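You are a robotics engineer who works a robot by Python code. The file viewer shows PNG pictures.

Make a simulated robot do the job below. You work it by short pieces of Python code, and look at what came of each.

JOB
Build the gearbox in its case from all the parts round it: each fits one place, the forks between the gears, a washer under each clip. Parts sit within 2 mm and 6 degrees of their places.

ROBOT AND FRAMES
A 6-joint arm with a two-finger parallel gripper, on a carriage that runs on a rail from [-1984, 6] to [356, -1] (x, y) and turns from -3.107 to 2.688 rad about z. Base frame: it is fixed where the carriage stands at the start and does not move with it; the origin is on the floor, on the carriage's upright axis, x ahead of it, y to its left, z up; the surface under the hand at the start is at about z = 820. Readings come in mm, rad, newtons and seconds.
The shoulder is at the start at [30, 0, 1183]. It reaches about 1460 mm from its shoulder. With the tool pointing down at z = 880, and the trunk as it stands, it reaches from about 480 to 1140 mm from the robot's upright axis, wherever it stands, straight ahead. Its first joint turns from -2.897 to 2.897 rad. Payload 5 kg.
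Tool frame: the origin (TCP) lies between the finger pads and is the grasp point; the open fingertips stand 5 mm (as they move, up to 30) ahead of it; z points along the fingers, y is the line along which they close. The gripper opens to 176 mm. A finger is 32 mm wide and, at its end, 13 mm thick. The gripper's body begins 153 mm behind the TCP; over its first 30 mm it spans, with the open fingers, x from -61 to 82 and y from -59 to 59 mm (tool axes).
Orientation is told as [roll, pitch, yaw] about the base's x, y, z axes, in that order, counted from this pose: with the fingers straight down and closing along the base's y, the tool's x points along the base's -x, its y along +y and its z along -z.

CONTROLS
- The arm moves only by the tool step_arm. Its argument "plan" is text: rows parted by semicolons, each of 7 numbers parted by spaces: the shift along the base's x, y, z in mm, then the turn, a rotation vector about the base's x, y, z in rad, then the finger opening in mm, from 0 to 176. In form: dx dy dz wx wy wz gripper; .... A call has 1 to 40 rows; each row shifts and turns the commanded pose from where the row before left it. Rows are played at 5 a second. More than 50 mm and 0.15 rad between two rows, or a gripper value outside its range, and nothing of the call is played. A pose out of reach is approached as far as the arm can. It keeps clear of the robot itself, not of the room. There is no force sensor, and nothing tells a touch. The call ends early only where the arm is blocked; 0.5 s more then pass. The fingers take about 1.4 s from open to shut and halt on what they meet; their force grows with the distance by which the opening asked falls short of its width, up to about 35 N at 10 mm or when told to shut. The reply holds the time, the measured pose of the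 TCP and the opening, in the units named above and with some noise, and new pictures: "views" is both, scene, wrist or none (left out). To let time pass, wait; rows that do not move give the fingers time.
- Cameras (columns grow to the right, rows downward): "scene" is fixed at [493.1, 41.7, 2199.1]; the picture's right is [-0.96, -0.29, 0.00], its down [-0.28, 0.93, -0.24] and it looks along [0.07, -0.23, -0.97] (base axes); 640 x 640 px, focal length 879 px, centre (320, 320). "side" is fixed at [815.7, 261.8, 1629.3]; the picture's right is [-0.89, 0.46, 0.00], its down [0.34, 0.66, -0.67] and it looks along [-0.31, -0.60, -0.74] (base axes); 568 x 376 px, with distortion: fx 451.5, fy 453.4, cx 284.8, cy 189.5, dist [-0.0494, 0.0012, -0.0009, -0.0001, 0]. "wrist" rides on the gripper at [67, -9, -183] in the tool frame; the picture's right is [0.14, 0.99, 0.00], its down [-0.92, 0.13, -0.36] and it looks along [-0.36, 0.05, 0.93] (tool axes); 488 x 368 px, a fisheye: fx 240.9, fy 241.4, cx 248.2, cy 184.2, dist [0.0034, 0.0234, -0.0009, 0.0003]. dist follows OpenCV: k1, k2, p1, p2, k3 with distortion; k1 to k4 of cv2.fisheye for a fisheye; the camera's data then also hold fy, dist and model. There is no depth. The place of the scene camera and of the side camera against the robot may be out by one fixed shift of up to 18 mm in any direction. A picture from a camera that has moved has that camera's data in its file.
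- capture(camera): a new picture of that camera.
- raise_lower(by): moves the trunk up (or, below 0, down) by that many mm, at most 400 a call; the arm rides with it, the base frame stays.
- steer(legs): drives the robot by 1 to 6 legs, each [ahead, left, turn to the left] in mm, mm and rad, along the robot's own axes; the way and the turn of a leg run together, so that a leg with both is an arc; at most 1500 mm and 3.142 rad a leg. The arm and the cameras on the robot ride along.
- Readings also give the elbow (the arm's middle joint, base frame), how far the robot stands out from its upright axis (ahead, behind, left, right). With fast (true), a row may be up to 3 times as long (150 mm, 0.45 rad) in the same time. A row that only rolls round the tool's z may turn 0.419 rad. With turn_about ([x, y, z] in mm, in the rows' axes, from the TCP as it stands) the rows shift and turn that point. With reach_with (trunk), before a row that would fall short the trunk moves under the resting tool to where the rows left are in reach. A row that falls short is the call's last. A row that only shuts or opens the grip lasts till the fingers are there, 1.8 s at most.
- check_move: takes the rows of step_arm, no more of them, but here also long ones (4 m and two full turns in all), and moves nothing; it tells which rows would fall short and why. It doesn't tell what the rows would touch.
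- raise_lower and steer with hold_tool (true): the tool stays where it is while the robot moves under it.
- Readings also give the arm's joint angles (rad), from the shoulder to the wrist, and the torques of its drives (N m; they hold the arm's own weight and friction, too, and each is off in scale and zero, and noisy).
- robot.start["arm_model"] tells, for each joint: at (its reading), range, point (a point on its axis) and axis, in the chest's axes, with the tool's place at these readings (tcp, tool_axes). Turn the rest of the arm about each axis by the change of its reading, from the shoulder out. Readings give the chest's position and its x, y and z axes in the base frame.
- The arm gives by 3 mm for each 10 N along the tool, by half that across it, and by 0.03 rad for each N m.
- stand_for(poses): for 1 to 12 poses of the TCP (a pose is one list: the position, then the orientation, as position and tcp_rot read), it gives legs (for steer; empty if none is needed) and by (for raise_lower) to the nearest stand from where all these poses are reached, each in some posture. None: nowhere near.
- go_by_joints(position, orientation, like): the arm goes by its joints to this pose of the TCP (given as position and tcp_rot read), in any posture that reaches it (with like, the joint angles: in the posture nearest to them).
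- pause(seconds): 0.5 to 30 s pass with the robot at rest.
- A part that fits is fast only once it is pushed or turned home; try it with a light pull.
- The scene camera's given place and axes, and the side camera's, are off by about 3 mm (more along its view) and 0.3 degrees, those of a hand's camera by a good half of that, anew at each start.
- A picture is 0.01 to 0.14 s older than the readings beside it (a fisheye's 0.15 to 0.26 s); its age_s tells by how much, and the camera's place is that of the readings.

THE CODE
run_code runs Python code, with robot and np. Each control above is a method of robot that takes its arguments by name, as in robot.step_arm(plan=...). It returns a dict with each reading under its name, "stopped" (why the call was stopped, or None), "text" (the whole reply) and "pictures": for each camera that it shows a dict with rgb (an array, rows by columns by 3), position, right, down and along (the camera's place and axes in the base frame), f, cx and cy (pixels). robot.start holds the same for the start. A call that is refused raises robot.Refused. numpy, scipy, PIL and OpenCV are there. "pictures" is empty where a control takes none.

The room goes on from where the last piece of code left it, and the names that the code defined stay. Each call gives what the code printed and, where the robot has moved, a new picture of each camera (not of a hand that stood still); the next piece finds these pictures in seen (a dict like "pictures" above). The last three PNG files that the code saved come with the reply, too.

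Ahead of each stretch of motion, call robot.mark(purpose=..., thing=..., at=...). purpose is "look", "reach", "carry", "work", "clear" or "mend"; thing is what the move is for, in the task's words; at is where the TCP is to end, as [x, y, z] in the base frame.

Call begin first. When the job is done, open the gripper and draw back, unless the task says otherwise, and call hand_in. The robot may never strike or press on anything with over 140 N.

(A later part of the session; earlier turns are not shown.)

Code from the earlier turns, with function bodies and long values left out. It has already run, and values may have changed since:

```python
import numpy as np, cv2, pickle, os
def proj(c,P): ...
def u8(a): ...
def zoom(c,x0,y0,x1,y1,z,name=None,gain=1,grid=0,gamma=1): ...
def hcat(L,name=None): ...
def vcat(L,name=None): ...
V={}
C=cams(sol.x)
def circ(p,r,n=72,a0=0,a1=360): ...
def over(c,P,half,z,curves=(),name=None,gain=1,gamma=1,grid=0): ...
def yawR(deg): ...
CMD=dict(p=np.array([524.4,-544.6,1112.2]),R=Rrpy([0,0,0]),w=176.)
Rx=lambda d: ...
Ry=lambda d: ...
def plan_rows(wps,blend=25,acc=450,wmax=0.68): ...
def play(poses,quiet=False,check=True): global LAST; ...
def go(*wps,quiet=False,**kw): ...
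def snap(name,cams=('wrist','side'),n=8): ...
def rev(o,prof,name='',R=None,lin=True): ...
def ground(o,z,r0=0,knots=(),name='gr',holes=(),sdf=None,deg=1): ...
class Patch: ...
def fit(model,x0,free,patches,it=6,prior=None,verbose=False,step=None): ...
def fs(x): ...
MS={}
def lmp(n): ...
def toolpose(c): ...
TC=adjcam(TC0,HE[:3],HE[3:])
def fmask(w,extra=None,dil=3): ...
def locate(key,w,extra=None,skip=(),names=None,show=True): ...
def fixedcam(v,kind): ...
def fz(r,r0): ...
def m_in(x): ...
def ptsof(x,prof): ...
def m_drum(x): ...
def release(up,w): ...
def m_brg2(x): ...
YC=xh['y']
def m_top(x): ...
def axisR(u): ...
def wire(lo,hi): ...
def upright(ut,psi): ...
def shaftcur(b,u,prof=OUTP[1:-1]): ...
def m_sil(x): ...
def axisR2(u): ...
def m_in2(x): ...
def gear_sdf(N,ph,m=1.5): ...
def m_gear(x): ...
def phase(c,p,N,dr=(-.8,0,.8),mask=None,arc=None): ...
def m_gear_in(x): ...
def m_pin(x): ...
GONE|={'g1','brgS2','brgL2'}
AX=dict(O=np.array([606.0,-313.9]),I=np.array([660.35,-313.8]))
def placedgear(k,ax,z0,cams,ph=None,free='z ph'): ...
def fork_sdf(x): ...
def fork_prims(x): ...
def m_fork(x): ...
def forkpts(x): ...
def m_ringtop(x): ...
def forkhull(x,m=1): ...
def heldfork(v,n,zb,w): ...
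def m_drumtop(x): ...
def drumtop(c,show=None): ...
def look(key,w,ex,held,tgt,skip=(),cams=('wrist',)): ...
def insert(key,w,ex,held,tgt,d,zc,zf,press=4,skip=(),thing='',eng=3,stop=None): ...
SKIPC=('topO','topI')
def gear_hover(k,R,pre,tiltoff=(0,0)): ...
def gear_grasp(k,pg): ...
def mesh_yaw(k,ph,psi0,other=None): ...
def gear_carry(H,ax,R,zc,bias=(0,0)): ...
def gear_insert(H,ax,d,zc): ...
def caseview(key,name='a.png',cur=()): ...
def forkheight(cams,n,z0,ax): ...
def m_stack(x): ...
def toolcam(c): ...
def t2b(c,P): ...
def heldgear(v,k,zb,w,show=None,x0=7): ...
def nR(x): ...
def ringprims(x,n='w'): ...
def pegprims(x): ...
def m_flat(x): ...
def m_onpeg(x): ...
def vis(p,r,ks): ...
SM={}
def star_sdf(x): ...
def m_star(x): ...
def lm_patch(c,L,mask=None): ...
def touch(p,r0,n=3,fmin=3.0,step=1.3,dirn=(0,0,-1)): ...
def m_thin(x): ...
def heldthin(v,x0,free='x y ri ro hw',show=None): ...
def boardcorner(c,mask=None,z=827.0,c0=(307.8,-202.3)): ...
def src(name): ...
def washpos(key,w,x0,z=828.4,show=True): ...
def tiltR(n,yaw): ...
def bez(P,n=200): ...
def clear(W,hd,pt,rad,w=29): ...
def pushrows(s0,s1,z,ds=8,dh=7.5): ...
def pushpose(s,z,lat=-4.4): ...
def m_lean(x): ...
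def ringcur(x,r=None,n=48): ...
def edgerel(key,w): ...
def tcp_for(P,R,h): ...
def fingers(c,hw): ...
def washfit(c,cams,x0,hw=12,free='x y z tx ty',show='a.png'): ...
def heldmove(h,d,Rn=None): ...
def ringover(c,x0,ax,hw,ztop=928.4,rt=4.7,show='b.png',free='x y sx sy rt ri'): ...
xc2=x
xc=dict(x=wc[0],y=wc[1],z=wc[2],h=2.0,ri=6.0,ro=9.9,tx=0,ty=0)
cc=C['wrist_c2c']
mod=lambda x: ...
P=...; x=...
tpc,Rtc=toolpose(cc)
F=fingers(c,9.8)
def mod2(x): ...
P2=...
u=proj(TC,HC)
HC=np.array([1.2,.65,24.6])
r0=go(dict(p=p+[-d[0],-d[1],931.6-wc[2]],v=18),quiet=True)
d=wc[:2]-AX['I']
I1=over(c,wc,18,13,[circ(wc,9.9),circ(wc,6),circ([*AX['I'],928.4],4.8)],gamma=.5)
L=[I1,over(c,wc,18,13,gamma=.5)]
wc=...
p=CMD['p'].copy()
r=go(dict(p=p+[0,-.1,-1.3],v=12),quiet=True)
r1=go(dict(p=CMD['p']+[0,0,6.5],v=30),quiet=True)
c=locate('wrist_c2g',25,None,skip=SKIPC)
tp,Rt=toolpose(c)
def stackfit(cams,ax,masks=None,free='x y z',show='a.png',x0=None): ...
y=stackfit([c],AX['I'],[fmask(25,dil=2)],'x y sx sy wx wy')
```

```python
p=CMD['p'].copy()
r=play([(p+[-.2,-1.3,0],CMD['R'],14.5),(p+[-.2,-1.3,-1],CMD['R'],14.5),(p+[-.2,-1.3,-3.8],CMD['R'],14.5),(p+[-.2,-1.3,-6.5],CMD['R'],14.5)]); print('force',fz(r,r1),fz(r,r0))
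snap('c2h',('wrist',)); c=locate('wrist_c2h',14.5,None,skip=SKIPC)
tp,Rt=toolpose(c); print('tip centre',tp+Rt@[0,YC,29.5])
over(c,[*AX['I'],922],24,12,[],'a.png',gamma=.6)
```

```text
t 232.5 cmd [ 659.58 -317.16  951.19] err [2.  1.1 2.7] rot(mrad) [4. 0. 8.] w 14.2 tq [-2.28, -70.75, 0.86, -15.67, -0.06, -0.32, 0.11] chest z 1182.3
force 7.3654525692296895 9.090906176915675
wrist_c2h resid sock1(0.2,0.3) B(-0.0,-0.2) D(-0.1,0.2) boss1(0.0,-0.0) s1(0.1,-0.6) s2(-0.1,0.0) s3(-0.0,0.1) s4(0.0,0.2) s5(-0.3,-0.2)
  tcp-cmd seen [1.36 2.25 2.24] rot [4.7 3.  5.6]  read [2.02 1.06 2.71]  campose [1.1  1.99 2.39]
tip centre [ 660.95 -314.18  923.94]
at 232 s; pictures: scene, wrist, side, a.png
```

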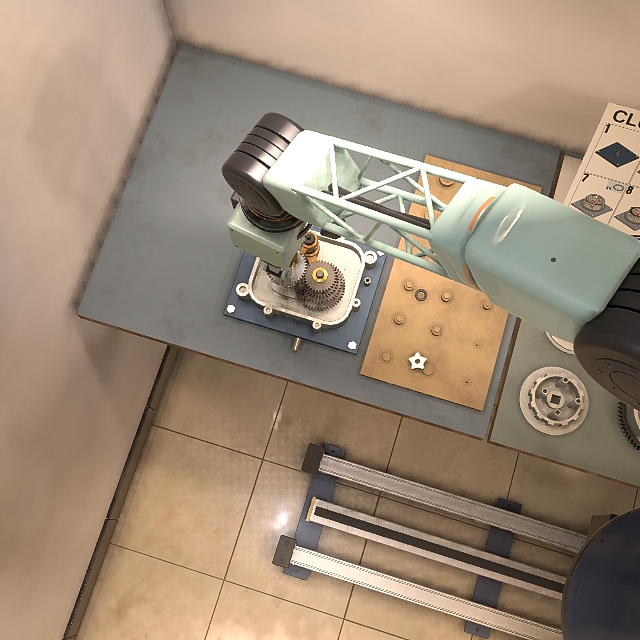

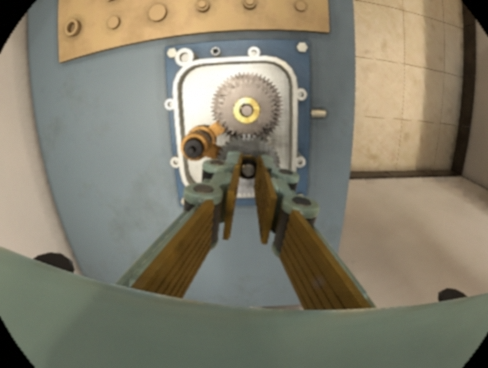

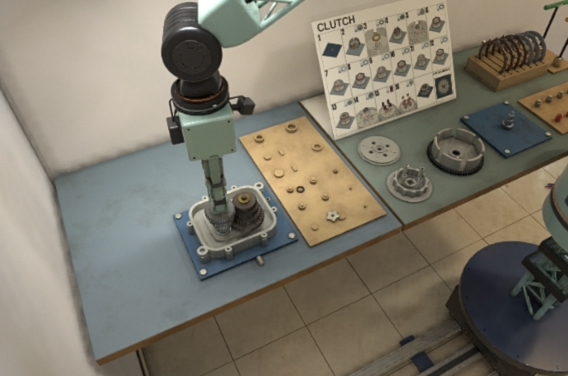

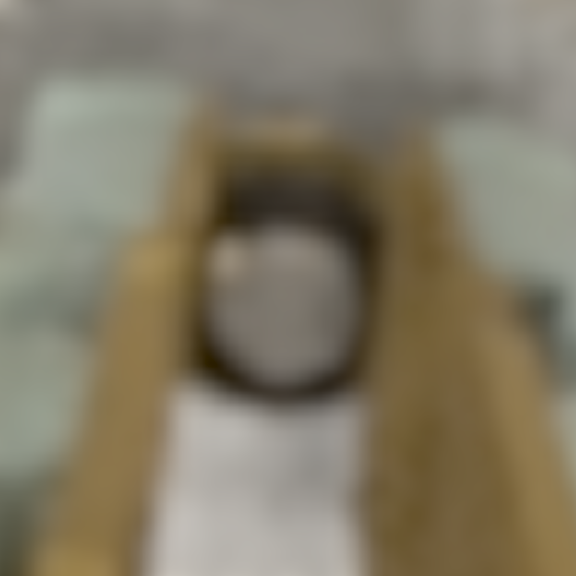

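```python
z_before=tp[2]; rb=r
r=go(dict(p=CMD['p']+[0,0,-3.5],v=12)); print('force',fz(r,r1),fz(r,r0),'reading dz',r['position'][2]-rb['position'][2])
snap('c2i',('wrist',)); c2_=locate('wrist_c2i',14.5,None,skip=SKIPC)
tp,Rt=toolpose(c2_); print('tip centre',tp+Rt@[0,YC,29.5])
for n in MS['wrist_c2i']:
    if n in MS['wrist_c2h']: print(n,np.round(MS['wrist_c2i'][n][0]-MS['wrist_c2h'][n][0],2),end='; ')
hcat([over(c,[*AX['I'],922],24,10,[],gamma=.6),over(c2_,[*AX['I'],922],24,10,[],gamma=.6)],'a.png')
```

```text
t 233.0 cmd [ 659.58 -317.16  947.69] err [1.6 1.3 6.1] rot(mrad) [ 4. -1.  6.] w 14.2 tq [-2.81, -62.25, -0.79, -11.75, -0.06, 0.56, -0.17] chest z 1182.3
force 16.283889383781066 18.009670397459335 reading dz -0.10000000000002274
wrist_c2i resid sock1(0.4,0.5) B(-0.1,-0.0) D(-0.0,-0.2) boss1(0.2,0.1) s1(0.0,-0.4) s2(-0.2,-0.0) s3(-0.1,-0.0) s4(-0.1,0.3) s5(-0.1,-0.0)
  tcp-cmd seen [1.1  2.56 4.89] rot [1.7 0.8 5.7]  read [1.62 1.26 6.11]  campose [1.15 2.64 4.49]
tip centre [ 660.75 -313.96  923.09]
sock1 [-0.11  0.01]; B [-0.07 -0.18]; D [-0.03 -0.21]; boss1 [-0.14  0.04]; s1 [0.05 0.08]; s2 [-0.26  0.02]; s3 [-0.14 -0.17]; s4 [ 0.23 -0.08]; s5 [0.32 0.41];
at 233 s; pictures: scene, wrist, side, a.png
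```

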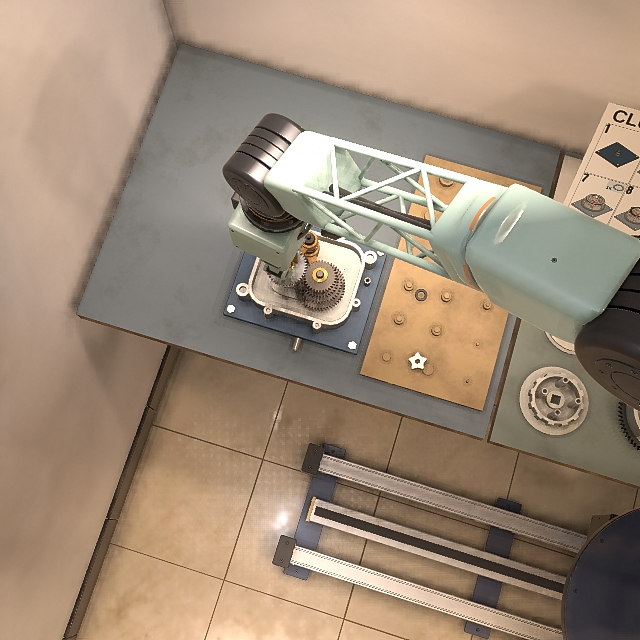

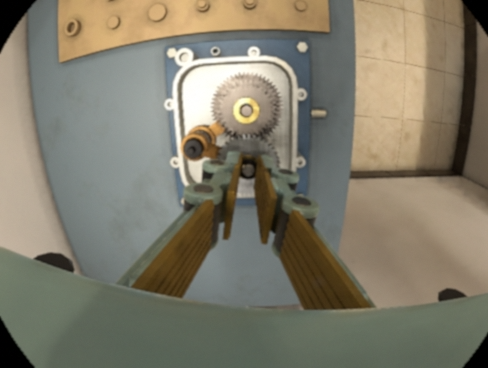

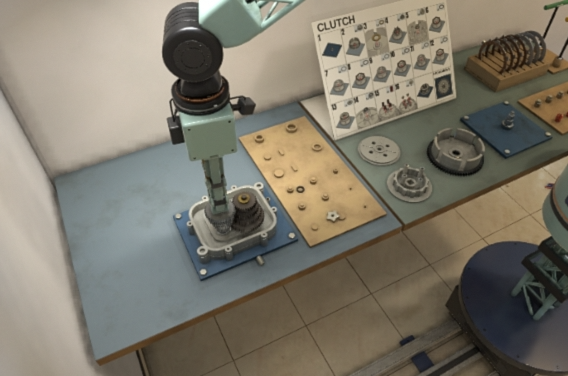

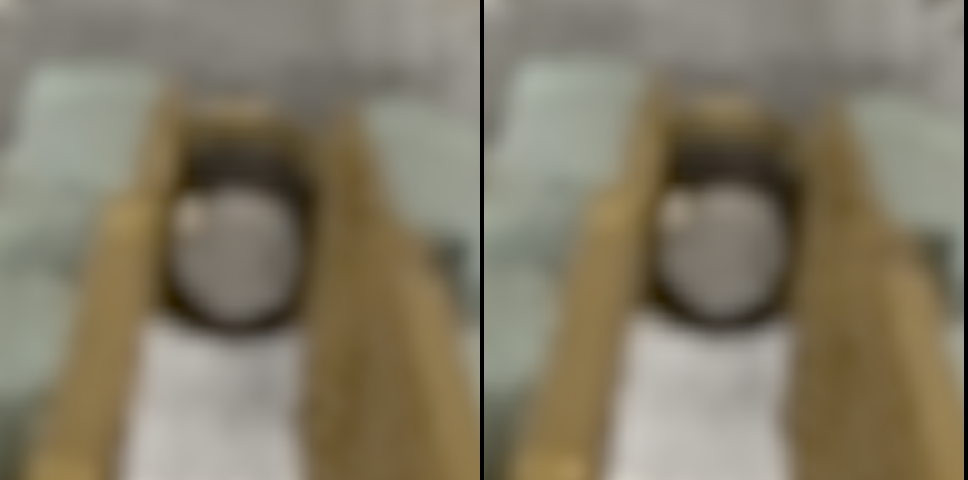

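```python
C1=lmp('clip1'); OFFB=np.array([.3,1.8,-.3]); Rg=Rx(-.35)*Ry(-.2)*yawR(-10.3)
pg=tcp_for(C1,yawR(-10),np.array([-6,.6,27.2]))-OFFB; ph=pg+[0,0,16]
p=CMD['p'].copy()
rows=plan_rows([dict(p=p+[0,0,30],v=90,b=12),dict(p=[540,-338,975],w=27,v=260,b=50),dict(p=ph+[0,0,22],R=Rg,v=240,b=15),dict(p=ph,v=80)])
robot.mark(purpose="reach",thing="second clip",at=list(np.round(pg+OFFB,1)))
r0=play(rows)
snap('c1a',('wrist','side','scene'))
c=locate('wrist_c1a',27,None,skip=SKIPC+('clip1',))
Dc=fixedcam(V['side_c1a'],'side'); Sc=fixedcam(V['scene_c1a'],'scene')
x=dict(SM['clip1'],ro=9.9,h=2.5); m=fmask(27,dil=2)
for k in range(2):
    P=Patch(c,ringcur(x,10.5),pad=2,mask=m); x=fit(m_flat,x,'x y ri ro',[P],it=6)
print(fs(x)); xc1=x
tp,Rt=toolpose(c); print('in tool',Rt.T@(np.array([x['x'],x['y'],x['z']])-tp),tp)
hcat([over(c,C1,40,7,[ringcur(x),circ([472.2,-363,827],8.3)],gain=1.3,gamma=.8),over(Dc,[633,-314,920],26,9,gamma=.8),over(Sc,[633,-314,920],34,7)],'a.png')
y=stackfit([Dc,Sc],AX['I'],None,'x y z wz sx sy',show='b.png')
```

```text
t 235.8 cmd [ 442.92 -356.22  872.98] err [ 0.9  2.7 -0.7] rot(mrad) [6. 4. 7.] w 27.3 tq [-3.51, -68.08, 0.23, -14.79, -0.21, 0.04, -0.01] chest z 1182.2
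wrist_c1a resid sock1(0.1,-0.1) sock2(-0.1,-0.1) boss1(-0.1,-0.1) star(0.0,0.0)
  tcp-cmd seen [ 0.24  2.81 -1.66] rot [6.4 5.5 7.1]  read [ 0.88  2.72 -0.68]  campose [ 0.02  0.85 -1.53]
x=449.29(0.08) y=-355.26(0.06) ri=6.01(0.07) ro=9.64(0.06) rms[4.4]
in tool [-6.44 -0.76 41.83] [ 443.16 -353.41  871.32]
x=660.45(0.08) y=-313.91(0.12) z=925.11(0.22) wz=920.07(0.34) sx=660.13(0.19) sy=-313.36(0.16) rms[5.9, 26.5]
at 236 s; pictures: scene, wrist, side, a.png, b.png
```

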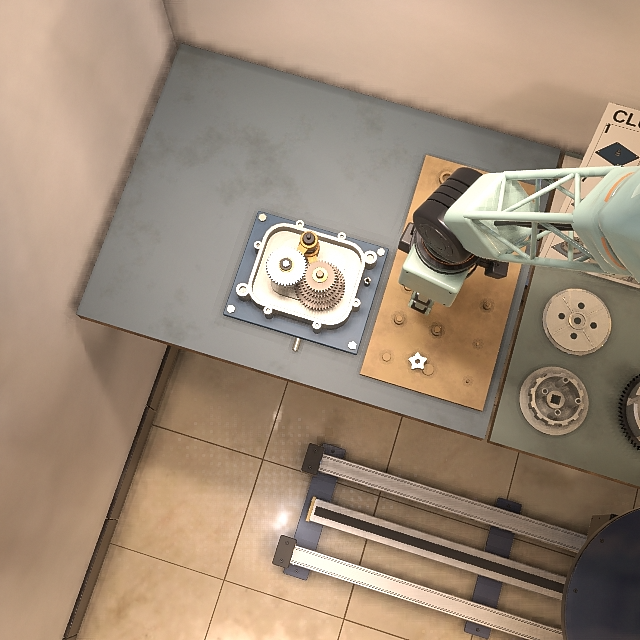

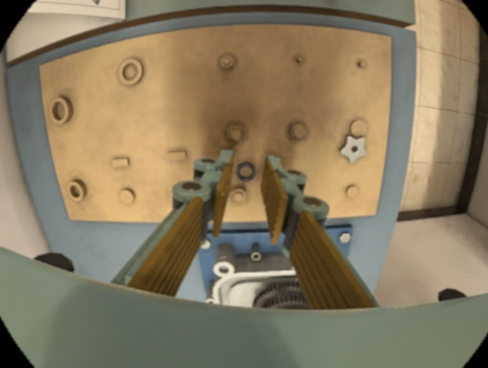

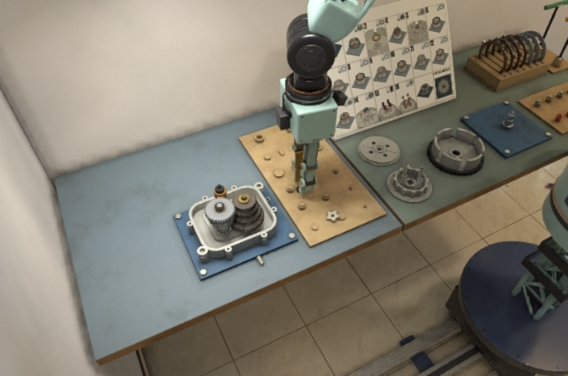

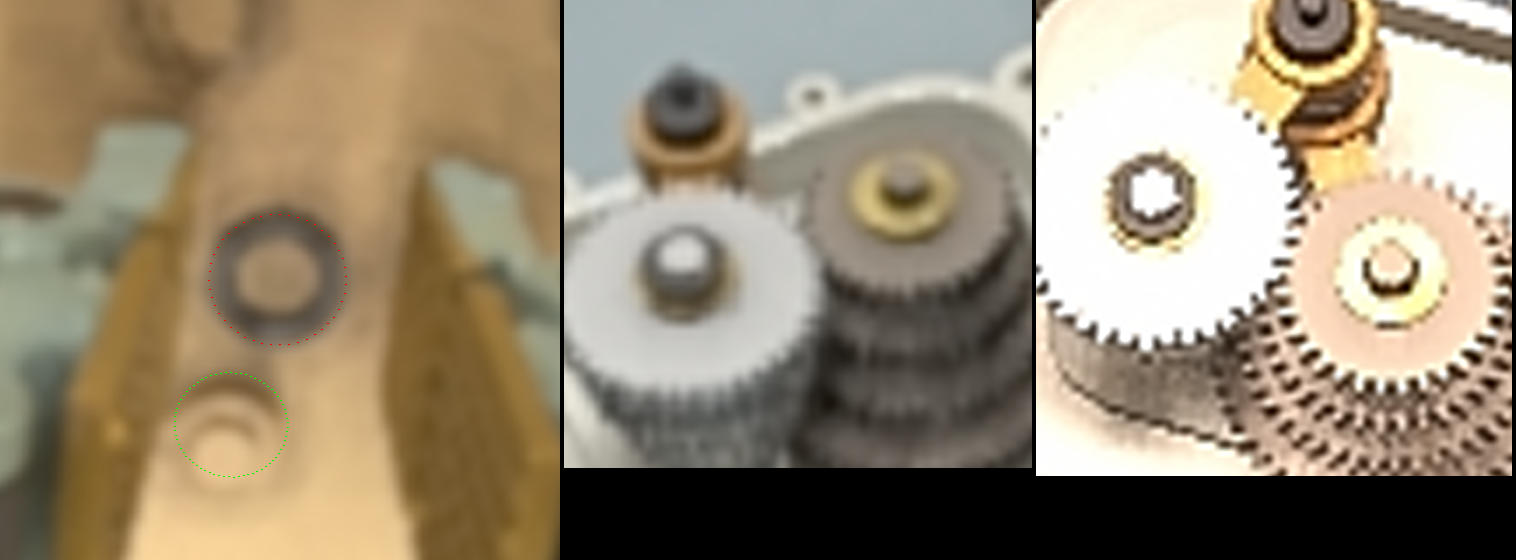

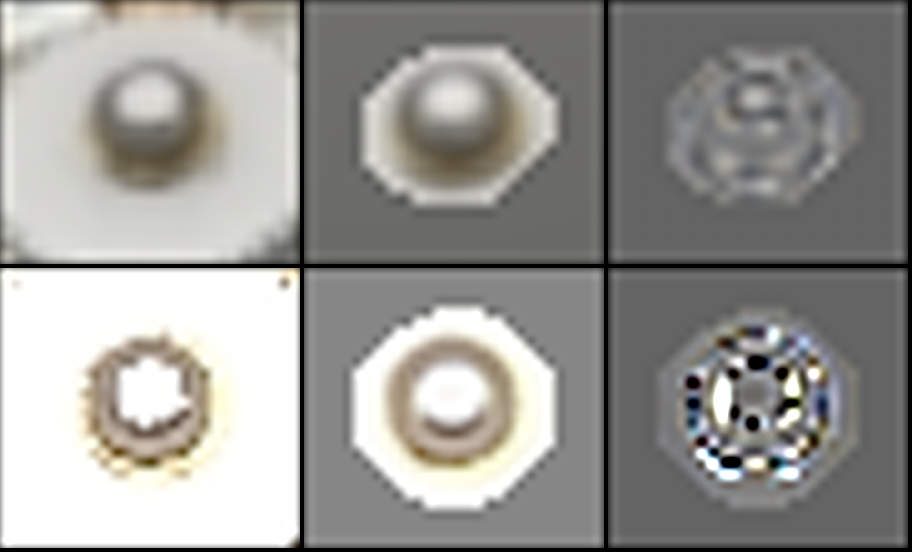

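```python
p=CMD['p'].copy(); dl=np.array([-.24,-1.3,0])
r=go(dict(p=p+dl+[0,0,-9],w=24.5,v=45,b=3),dict(p=p+dl+[0,0,-16.3],v=18),quiet=True); f=fz(r,r0); print('f',f,r['position'],r['tcp_rot'])
snap('c1b',('wrist',)); c=locate('wrist_c1b',24.5,None,skip=SKIPC+('clip1',))
tp,Rt=toolpose(c); x=dict(xc1)
P=Patch(c,ringcur(x,10.5),pad=2,mask=fmask(24.5,dil=2)); x=fit(m_flat,x,'x y',[P],it=6); print(fs(x))
d=Rt.T@(np.array([x['x'],x['y'],x['z']])-tp); print('in tool',d,tp)
over(c,C1,26,12,[ringcur(x)],'a.png',gain=1.4)
```

```text
f 1.8296171731464996 [443.0, -354.6, 857.0] [0.0, 0.0, -0.173]
wrist_c1b resid sock1(0.1,-0.0) sock2(0.0,0.1) boss1(-0.4,0.0) star(0.0,-0.0)
  tcp-cmd seen [0.95 3.05 0.71] rot [5.1 4.8 7.2]  read [0.32 2.92 0.32]  campose [ 1.18  2.06 -0.12]
x=449.40(0.07) y=-355.18(0.06) rms[4.3]
in tool [-5.83  0.33 27.91] [ 443.63 -354.47  857.39]
at 237 s; pictures: scene, wrist, side, a.png
```

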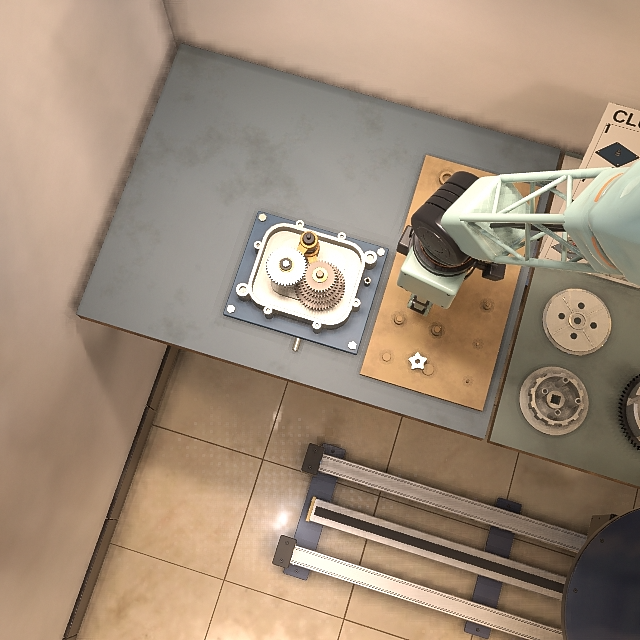

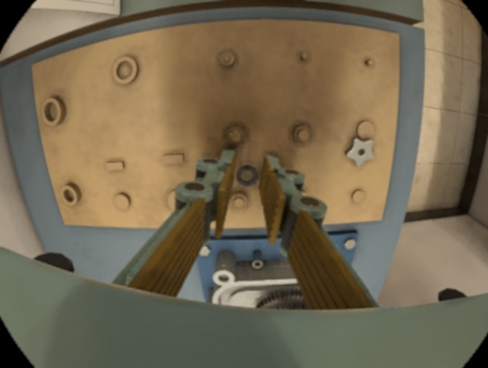

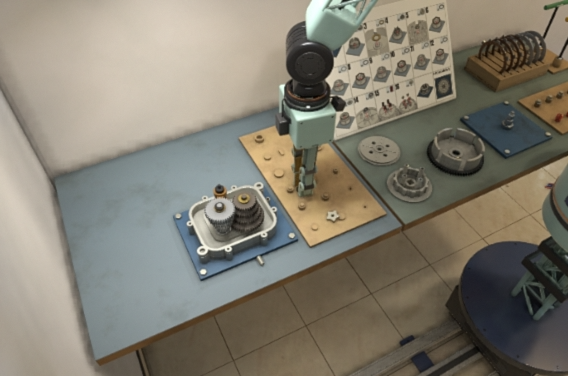

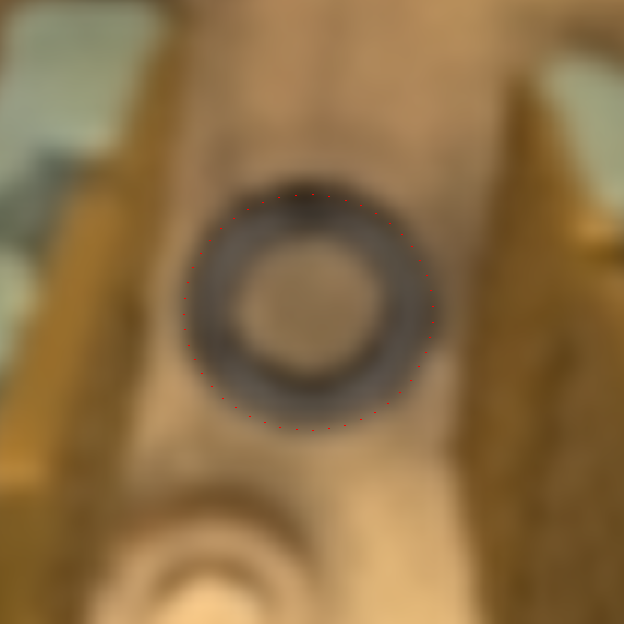

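```python
p=CMD['p']+[0,0,-1.3]
r=play([(p,CMD['R'],24.5),(p,CMD['R'],24.5),(p,CMD['R'],17.0)]); print('f',fz(r,r0))
snap('c1c',('wrist',)); c=locate('wrist_c1c',20,None,skip=SKIPC+('clip1',))
tp,Rt=toolpose(c); F=fingers(c,9.8); mod=lambda x:m_flat(x)+F
for k in range(2):
    P=Patch(c,ringcur(x,10.5),pad=2); x=fit(mod,x,'x y',[P],it=6)
d=Rt.T@(np.array([x['x'],x['y'],x['z']])-tp); print(fs(x),'in tool',d,tp)
over(c,C1,26,12,[ringcur(x)],'a.png',gain=1.4)
```

```text
t 237.7 cmd [ 442.68 -357.52  855.38] err [0.5 3.  1.1] rot(mrad) [8. 1. 7.] w 20.2 tq [-3.16, -67.81, -0.29, -13.18, -0.37, -0.16, 0.08] chest z 1182.2
f 0.9376504047651851
wrist_c1c resid sock1(0.1,-0.0) sock2(0.0,0.0) boss1(-0.2,-0.1) star(0.0,0.0)
  tcp-cmd seen [0.88 3.06 0.03] rot [5.3 3.6 7.4]  read [0.52 3.02 1.12]  campose [ 1.56  3.11 -0.08]
x=449.45(0.08) y=-354.81(0.08) rms[4.3] in tool [-5.86  0.7  25.93] [ 443.56 -354.47  855.41]
at 238 s; pictures: scene, wrist, side, a.png
```

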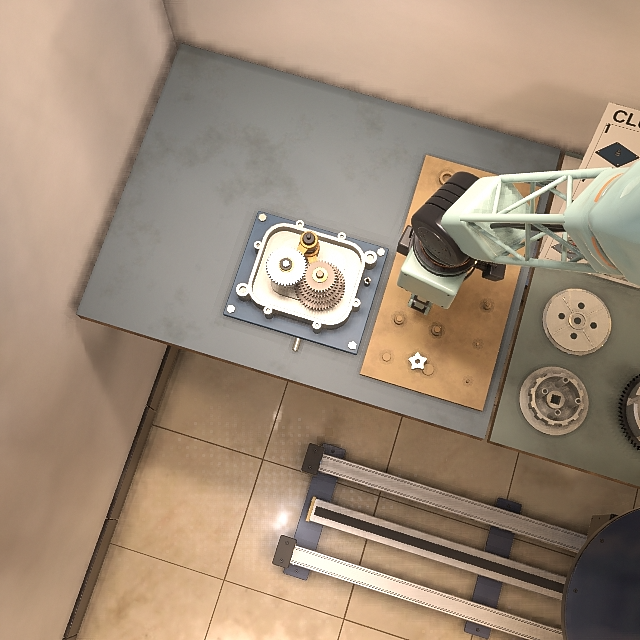

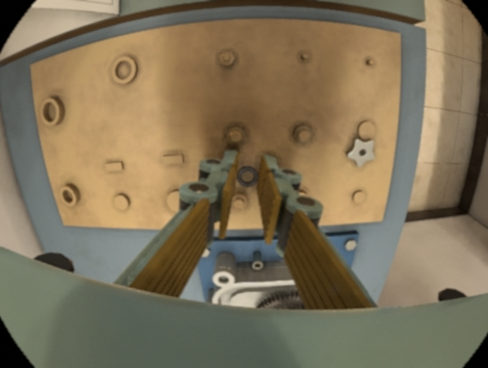

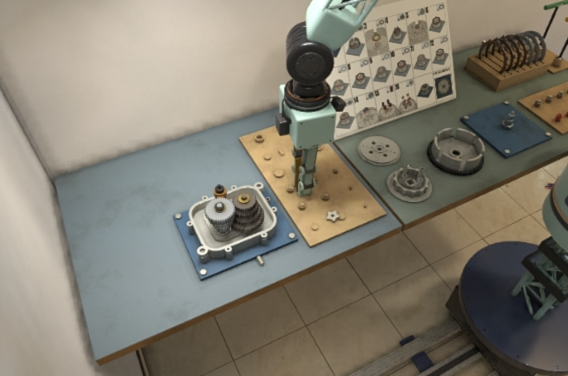

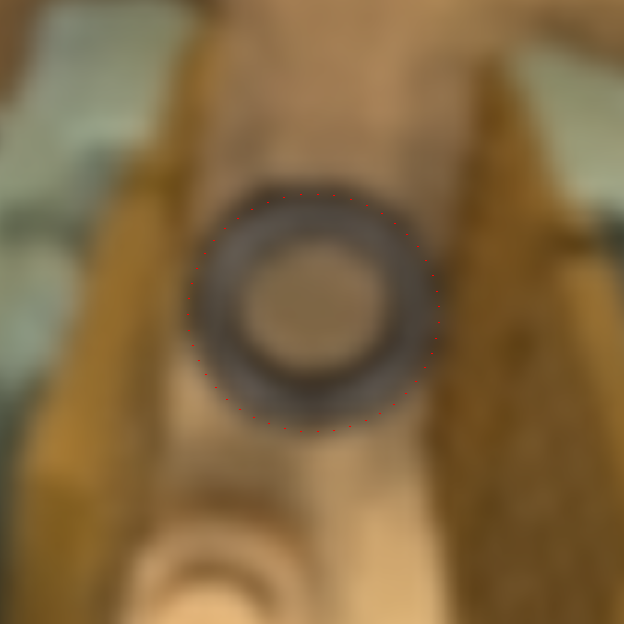

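```python
GONE.add('clip1'); HC=np.array([-6.05,.72,26.5]); OFF3=np.array([1.3,2.0,0.])
Rp=CMD['R']; pt=tcp_for([*AX['O'],933.5],yawR(-10),HC)-OFF3; p=CMD['p'].copy()
robot.mark(purpose="carry",thing="second clip",at=list(np.round(pt+OFF3-[0,0,10],1)))
r0=go(dict(p=p+[0,0,28],v=70,b=12),dict(p=[520,-337,pt[2]+18],v=260,b=45),dict(p=pt+[0,0,14],v=220,b=10),dict(p=pt,v=50))
snap('c1d',('wrist','scene'))
c=locate('wrist_c1d',20,None,skip=SKIPC); Sc=fixedcam(V['scene_c1d'],'scene')
tp,Rt=toolpose(c); wc=tp+Rt@HC; print(wc,wc[:2]-AX['O'])
cur=[circ(wc,9.9),circ(wc,6),circ([*AX['O'],928.4],4.8)]
hcat([over(c,wc,20,12,cur,gamma=.6),over(c,wc,20,12,gamma=.6),over(Sc,wc,18,13,cur)],'a.png')
```

```text
t 240.3 cmd [ 598.62 -315.56  960.  ] err [3.  2.9 0.3] rot(mrad) [6. 4. 7.] w 20.2 tq [-2.38, -73.5, 0.45, -19.38, 0.36, 0.18, 0.1] chest z 1183.6
wrist_c1d resid sock1(0.3,0.1) B(-0.4,-0.1) D(-0.1,0.3) boss1(0.4,-0.1) s2(-0.2,-0.1) s3(0.2,0.3) s4(-0.1,0.1) s6(-4.2,-1.3)
  tcp-cmd seen [1.82 2.96 1.06] rot [5.  6.5 6.6]  read [2.98 2.86 0.3 ]  campose [1.94 2.07 1.19]
[ 606.44 -312.96  934.55] [0.44 0.94]
at 240 s; pictures: scene, wrist, side, a.png
```

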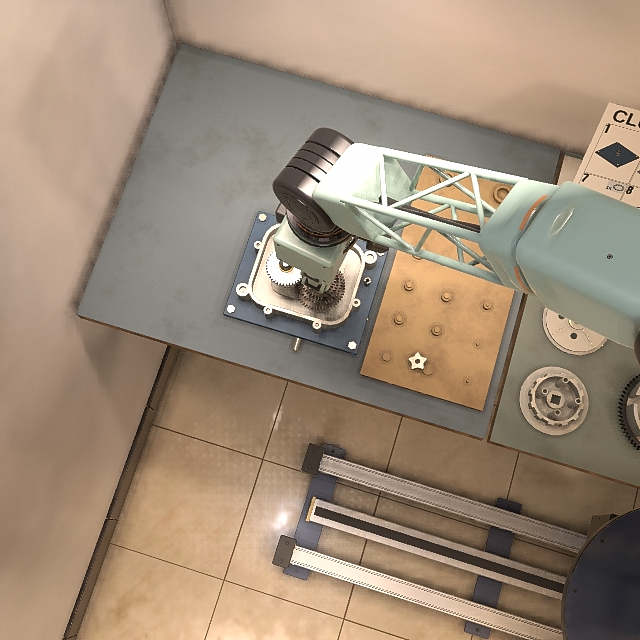

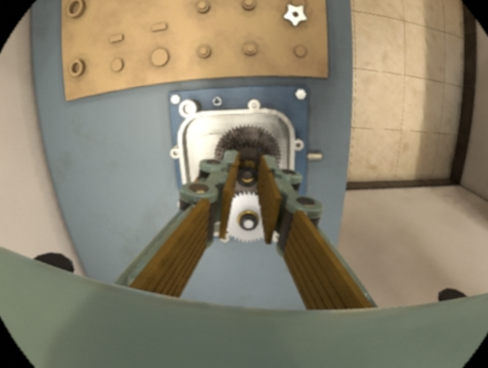

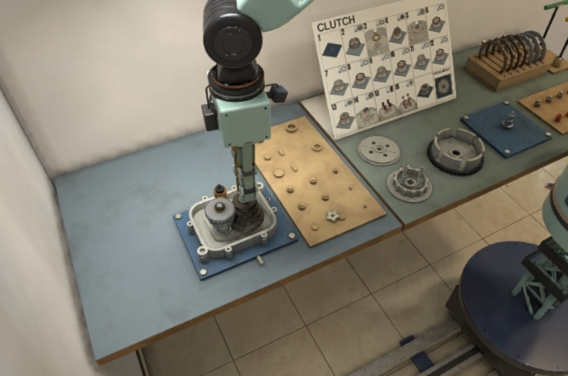

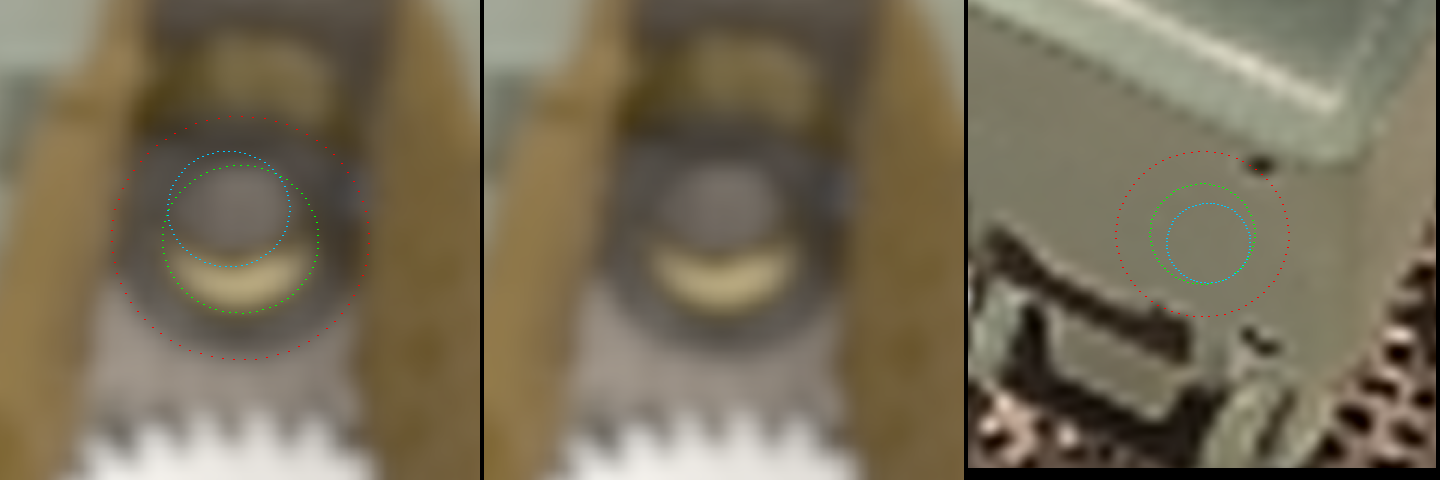

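```python
p=CMD['p'].copy()
r0=go(dict(p=p+[-.5,-.7,931.9-wc[2]],v=18),quiet=True)
snap('c1e',('wrist',)); c=locate('wrist_c1e',20,None,skip=SKIPC+('s6',))
tp,Rt=toolpose(c); wc=tp+Rt@HC; d=wc[:2]-AX['O']; print(wc,d)
I1=over(c,wc,18,13,[circ(wc,9.9),circ(wc,6),circ([*AX['O'],928.4],4.8)],gamma=.5); L=[I1,over(c,wc,18,13,gamma=.5)]
if np.hypot(*d)<1.0:
    p=CMD['p'].copy()
    r=go(dict(p=p+[-d[0],-d[1],-.5],v=12,b=.3),dict(p=p+[-d[0],-d[1],927.3-wc[2]],v=14),quiet=True); print('force',fz(r,r0),r['position'])
    snap('c1f',('wrist',)); c=locate('wrist_c1f',20,None,skip=SKIPC+('s6',))
    tp,Rt=toolpose(c); wc=tp+Rt@HC; print(wc); L.append(over(c,wc,18,13,gamma=.5))
hcat(L,'a.png')
```

```text
wrist_c1e resid sock1(0.4,0.6) B(-0.4,0.4) D(0.0,-0.2) boss1(0.1,-0.1) s2(-0.1,0.2) s3(0.4,-0.1) s4(-0.3,-0.3)
  tcp-cmd seen [2.69 3.24 0.07] rot [4.5 6.4 6.1]  read [ 2.68  3.86 -1.05]  campose [ 3.31  2.9  -0.7 ]
[ 606.81 -313.39  930.91] [0.81 0.51]
force 4.10482422582171 [598.2, -314.8, 956.1]
wrist_c1f resid sock1(0.2,0.4) B(-0.4,0.2) D(0.1,0.1) boss1(0.0,-0.0) s2(0.3,-0.6) s3(0.2,-0.1) s4(-0.5,-0.2)
  tcp-cmd seen [2.85 2.88 1.38] rot [5.2 4.3 5.9]  read [0.9  1.96 2.36]  campose [1.61 2.88 1.03]
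[ 606.21 -314.25  928.62]
at 242 s; pictures: scene, wrist, side, a.png
```

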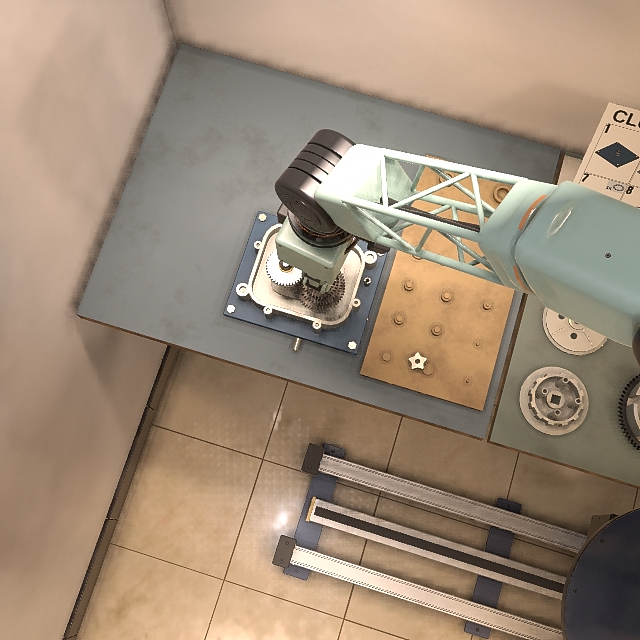

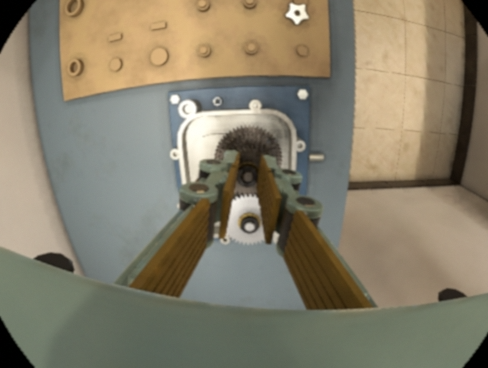

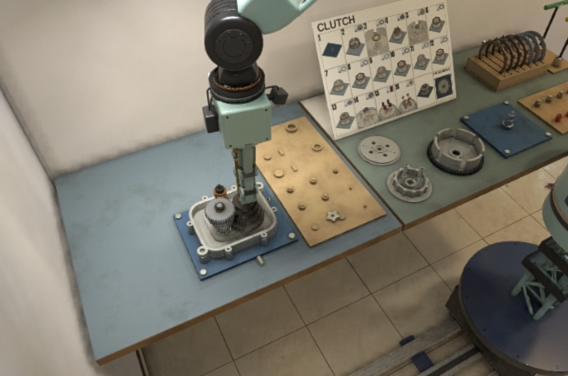

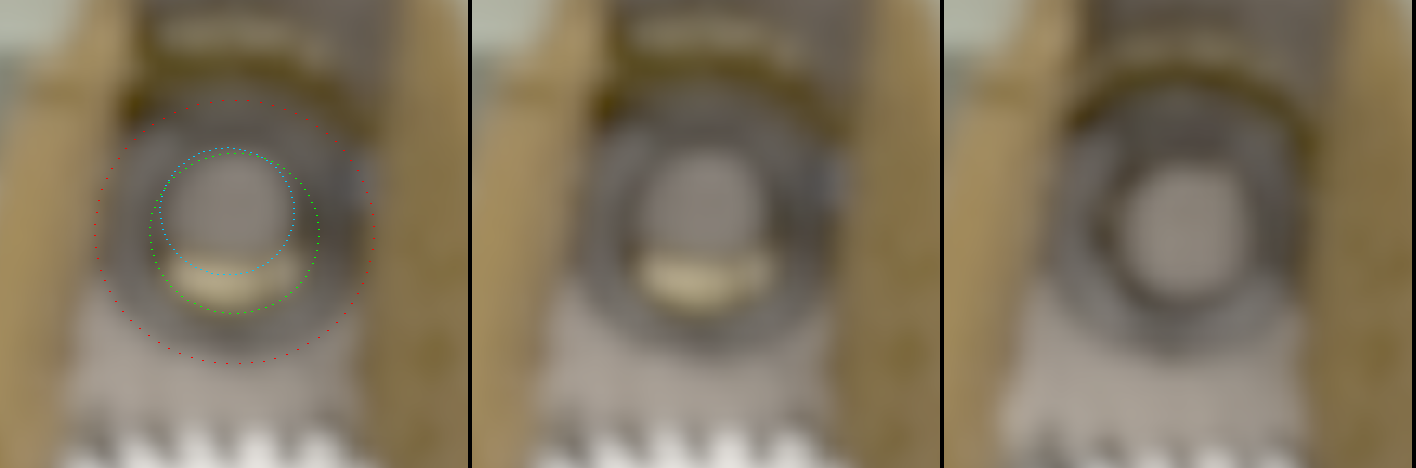

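```python
p=CMD['p'].copy()
r=go(dict(p=p+[0,.5,-2.5],v=12),quiet=True); print('force',fz(r,r0),np.array(r['position'])-CMD['p'])
snap('c1g',('wrist',)); c=locate('wrist_c1g',20,None,skip=SKIPC+('s6',))
tp,Rt=toolpose(c); wc=tp+Rt@HC; print(wc)
u=proj(TC,HC); hcat([zoom(V[k],u[0]-18,u[1]-18,u[0]+18,u[1]+18,13,gamma=.5,grid=5) for k in('wrist_c1c','wrist_c1f','wrist_c1g')],'a.png')
```

```text
force 6.990221259173056 [3.   1.56 1.36]
wrist_c1g resid sock1(0.3,0.7) B(-0.6,0.6) D(-0.1,-0.2) boss1(0.0,-0.1) s2(0.6,-1.1) s3(0.7,0.1) s4(-0.6,-0.3)
  tcp-cmd seen [1.7  2.43 1.52] rot [6.  0.7 5.9]  read [3.   1.56 1.36]  campose [1.07 2.24 0.91]
[ 605.16 -314.17  926.28]
at 242 s; pictures: scene, wrist, side, a.png
```

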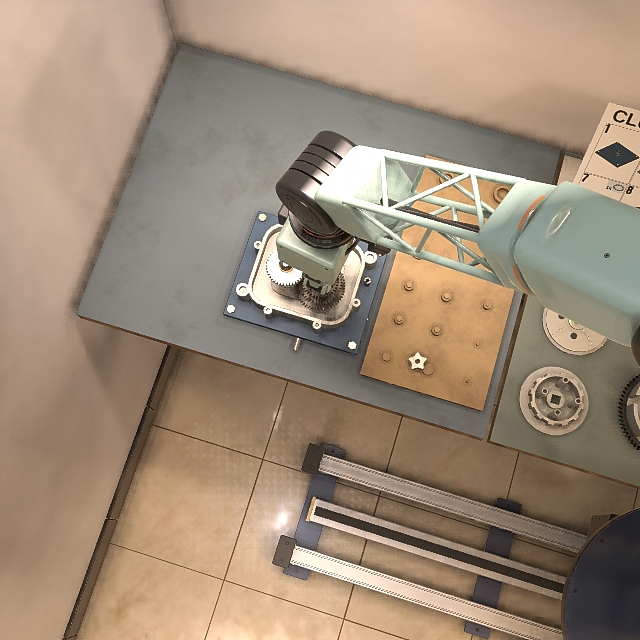

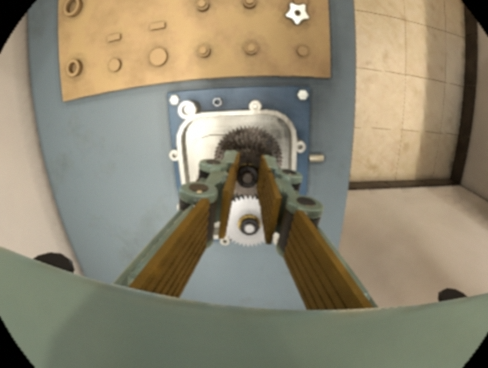

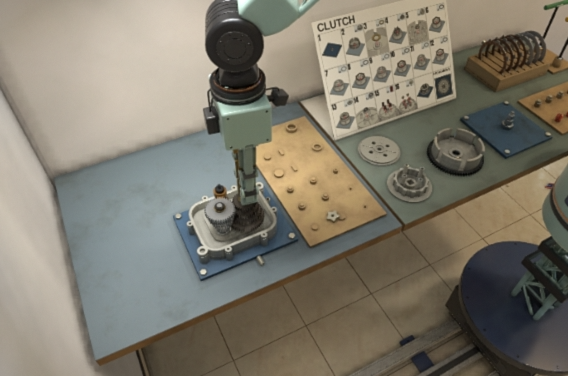

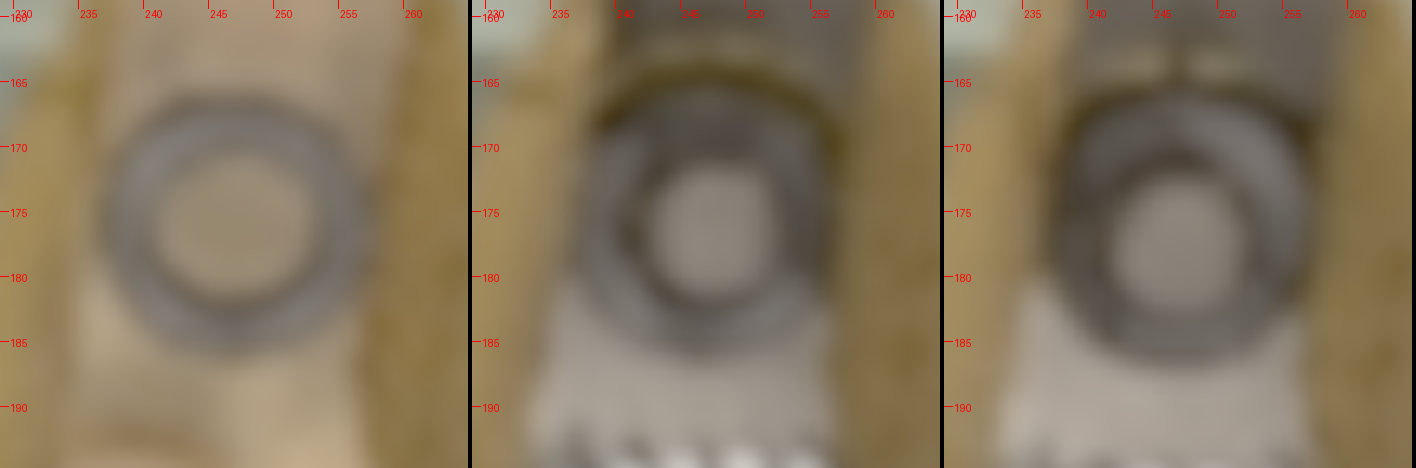

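```python
robot.mark(purpose="work",thing="second clip",at=[600.5,-313.5,949.5])
for k,dz in(('c1h',-2.8),('c1i',-2.8)):
    r=go(dict(p=CMD['p']+[.3,.1,dz],v=12),quiet=True); f=fz(r,r0); print(k,'force',f,'read z',r['position'][2],'cmd',CMD['p'][2],'w',r['width'])
    snap(k,('wrist',)); c=locate('wrist_'+k,20,None,skip=SKIPC+('s6',),show=False)
    tp,Rt=toolpose(c); wc=tp+Rt@HC; print('  tcp',tp,'clip',wc)
    if f>12: break
u=proj(TC,HC); hcat([zoom(V[k],u[0]-18,u[1]-18,u[0]+18,u[1]+18,13,gamma=.5,grid=5) for k in('wrist_c1g','wrist_c1h','wrist_c1i') if k in V],'a.png')
```

```text
c1h force 7.446327704670402 read z 950.5 cmd 948.4449930423743 w 20.2
  tcp [ 599.01 -313.38  949.81] clip [ 605.13 -313.76  923.32]
c1i force 14.465934692319 read z 950.3 cmd 945.6449930423744 w 20.2
  tcp [ 599.18 -313.59  949.65] clip [ 605.31 -313.97  923.16]
at 243 s; pictures: scene, wrist, side, a.png
```

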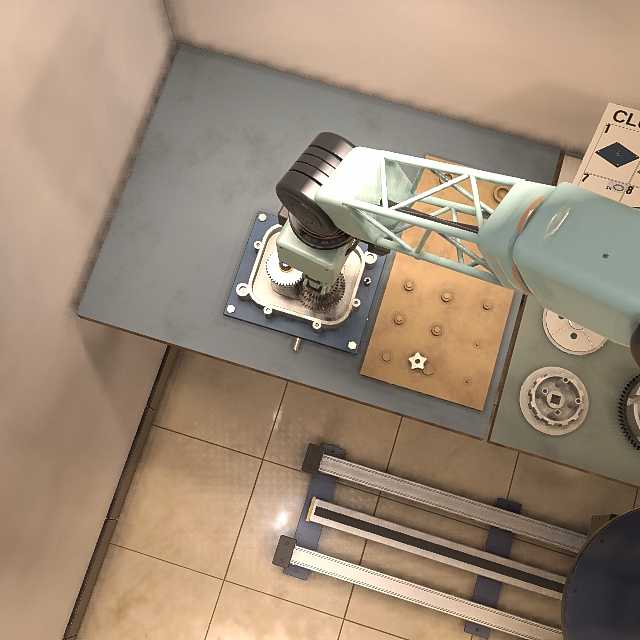

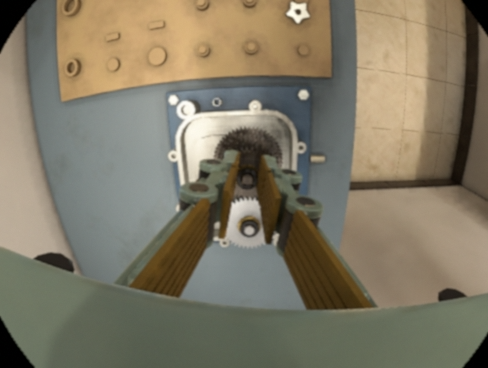

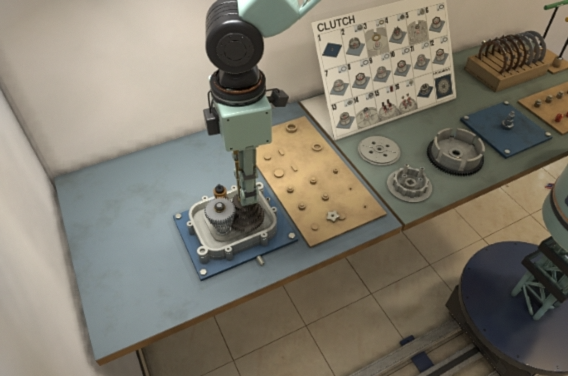

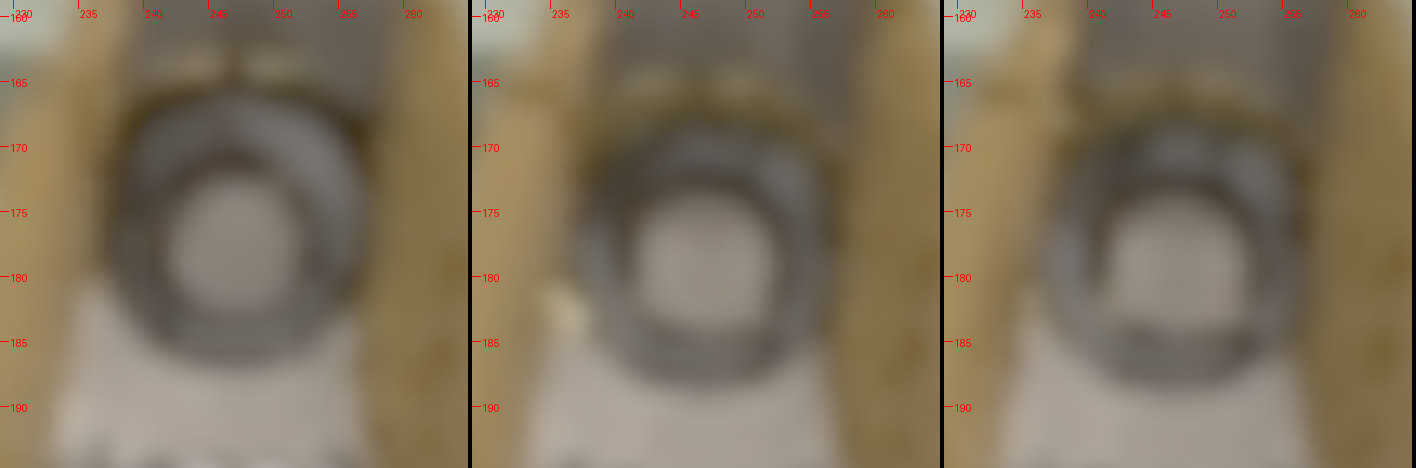

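```python
p=CMD['p'].copy()
release(2.5,25)
r1=go(dict(p=p+[.6,0,13.5],v=35),quiet=True)
snap('c1j',('wrist',)); c=locate('wrist_c1j',25,None,skip=SKIPC+('s6',))
tp,Rt=toolpose(c); ax=Rt.T@(np.r_[AX['O'],928.4]-tp); print('tip centre',tp+Rt@[0,YC,29.6],'axis in tool',ax)
y=stackfit([c],AX['O'],[fmask(25,dil=2)],'x y sx sy wx wy',x0=dict(x=606,y=-313.9,z=925,h=2.7,ri=5.9,ro=9.9,sx=606,sy=-313.9,wx=606,wy=-313.9,wz=920.1,tx=0,ty=0))
over(c,[*AX['O'],922],22,12,[],'b.png',gamma=.6)
```

```text
wrist_c1j resid sock1(-0.3,-0.4) B(-0.6,-0.2) D(-0.0,0.7) boss1(0.2,-0.4) s2(0.3,-0.0) s3(0.6,0.1) s4(0.0,0.7)
  tcp-cmd seen [ 0.79  0.97 -1.77] rot [ 6.4 -0.8  5.6]  read [ 2.5  -0.14 -0.54]  campose [ 1.85  0.17 -0.5 ]
tip centre [ 599.53 -314.5   927.78] axis in tool [-6.27  2.31 29.01]
x=607.09(0.12) y=-313.84(0.08) sx=607.05(0.13) sy=-313.84(0.14) wx=607.18(0.16) wy=-313.83(0.13) rms[5.6]
at 245 s; pictures: scene, wrist, side, a.png, b.png
```

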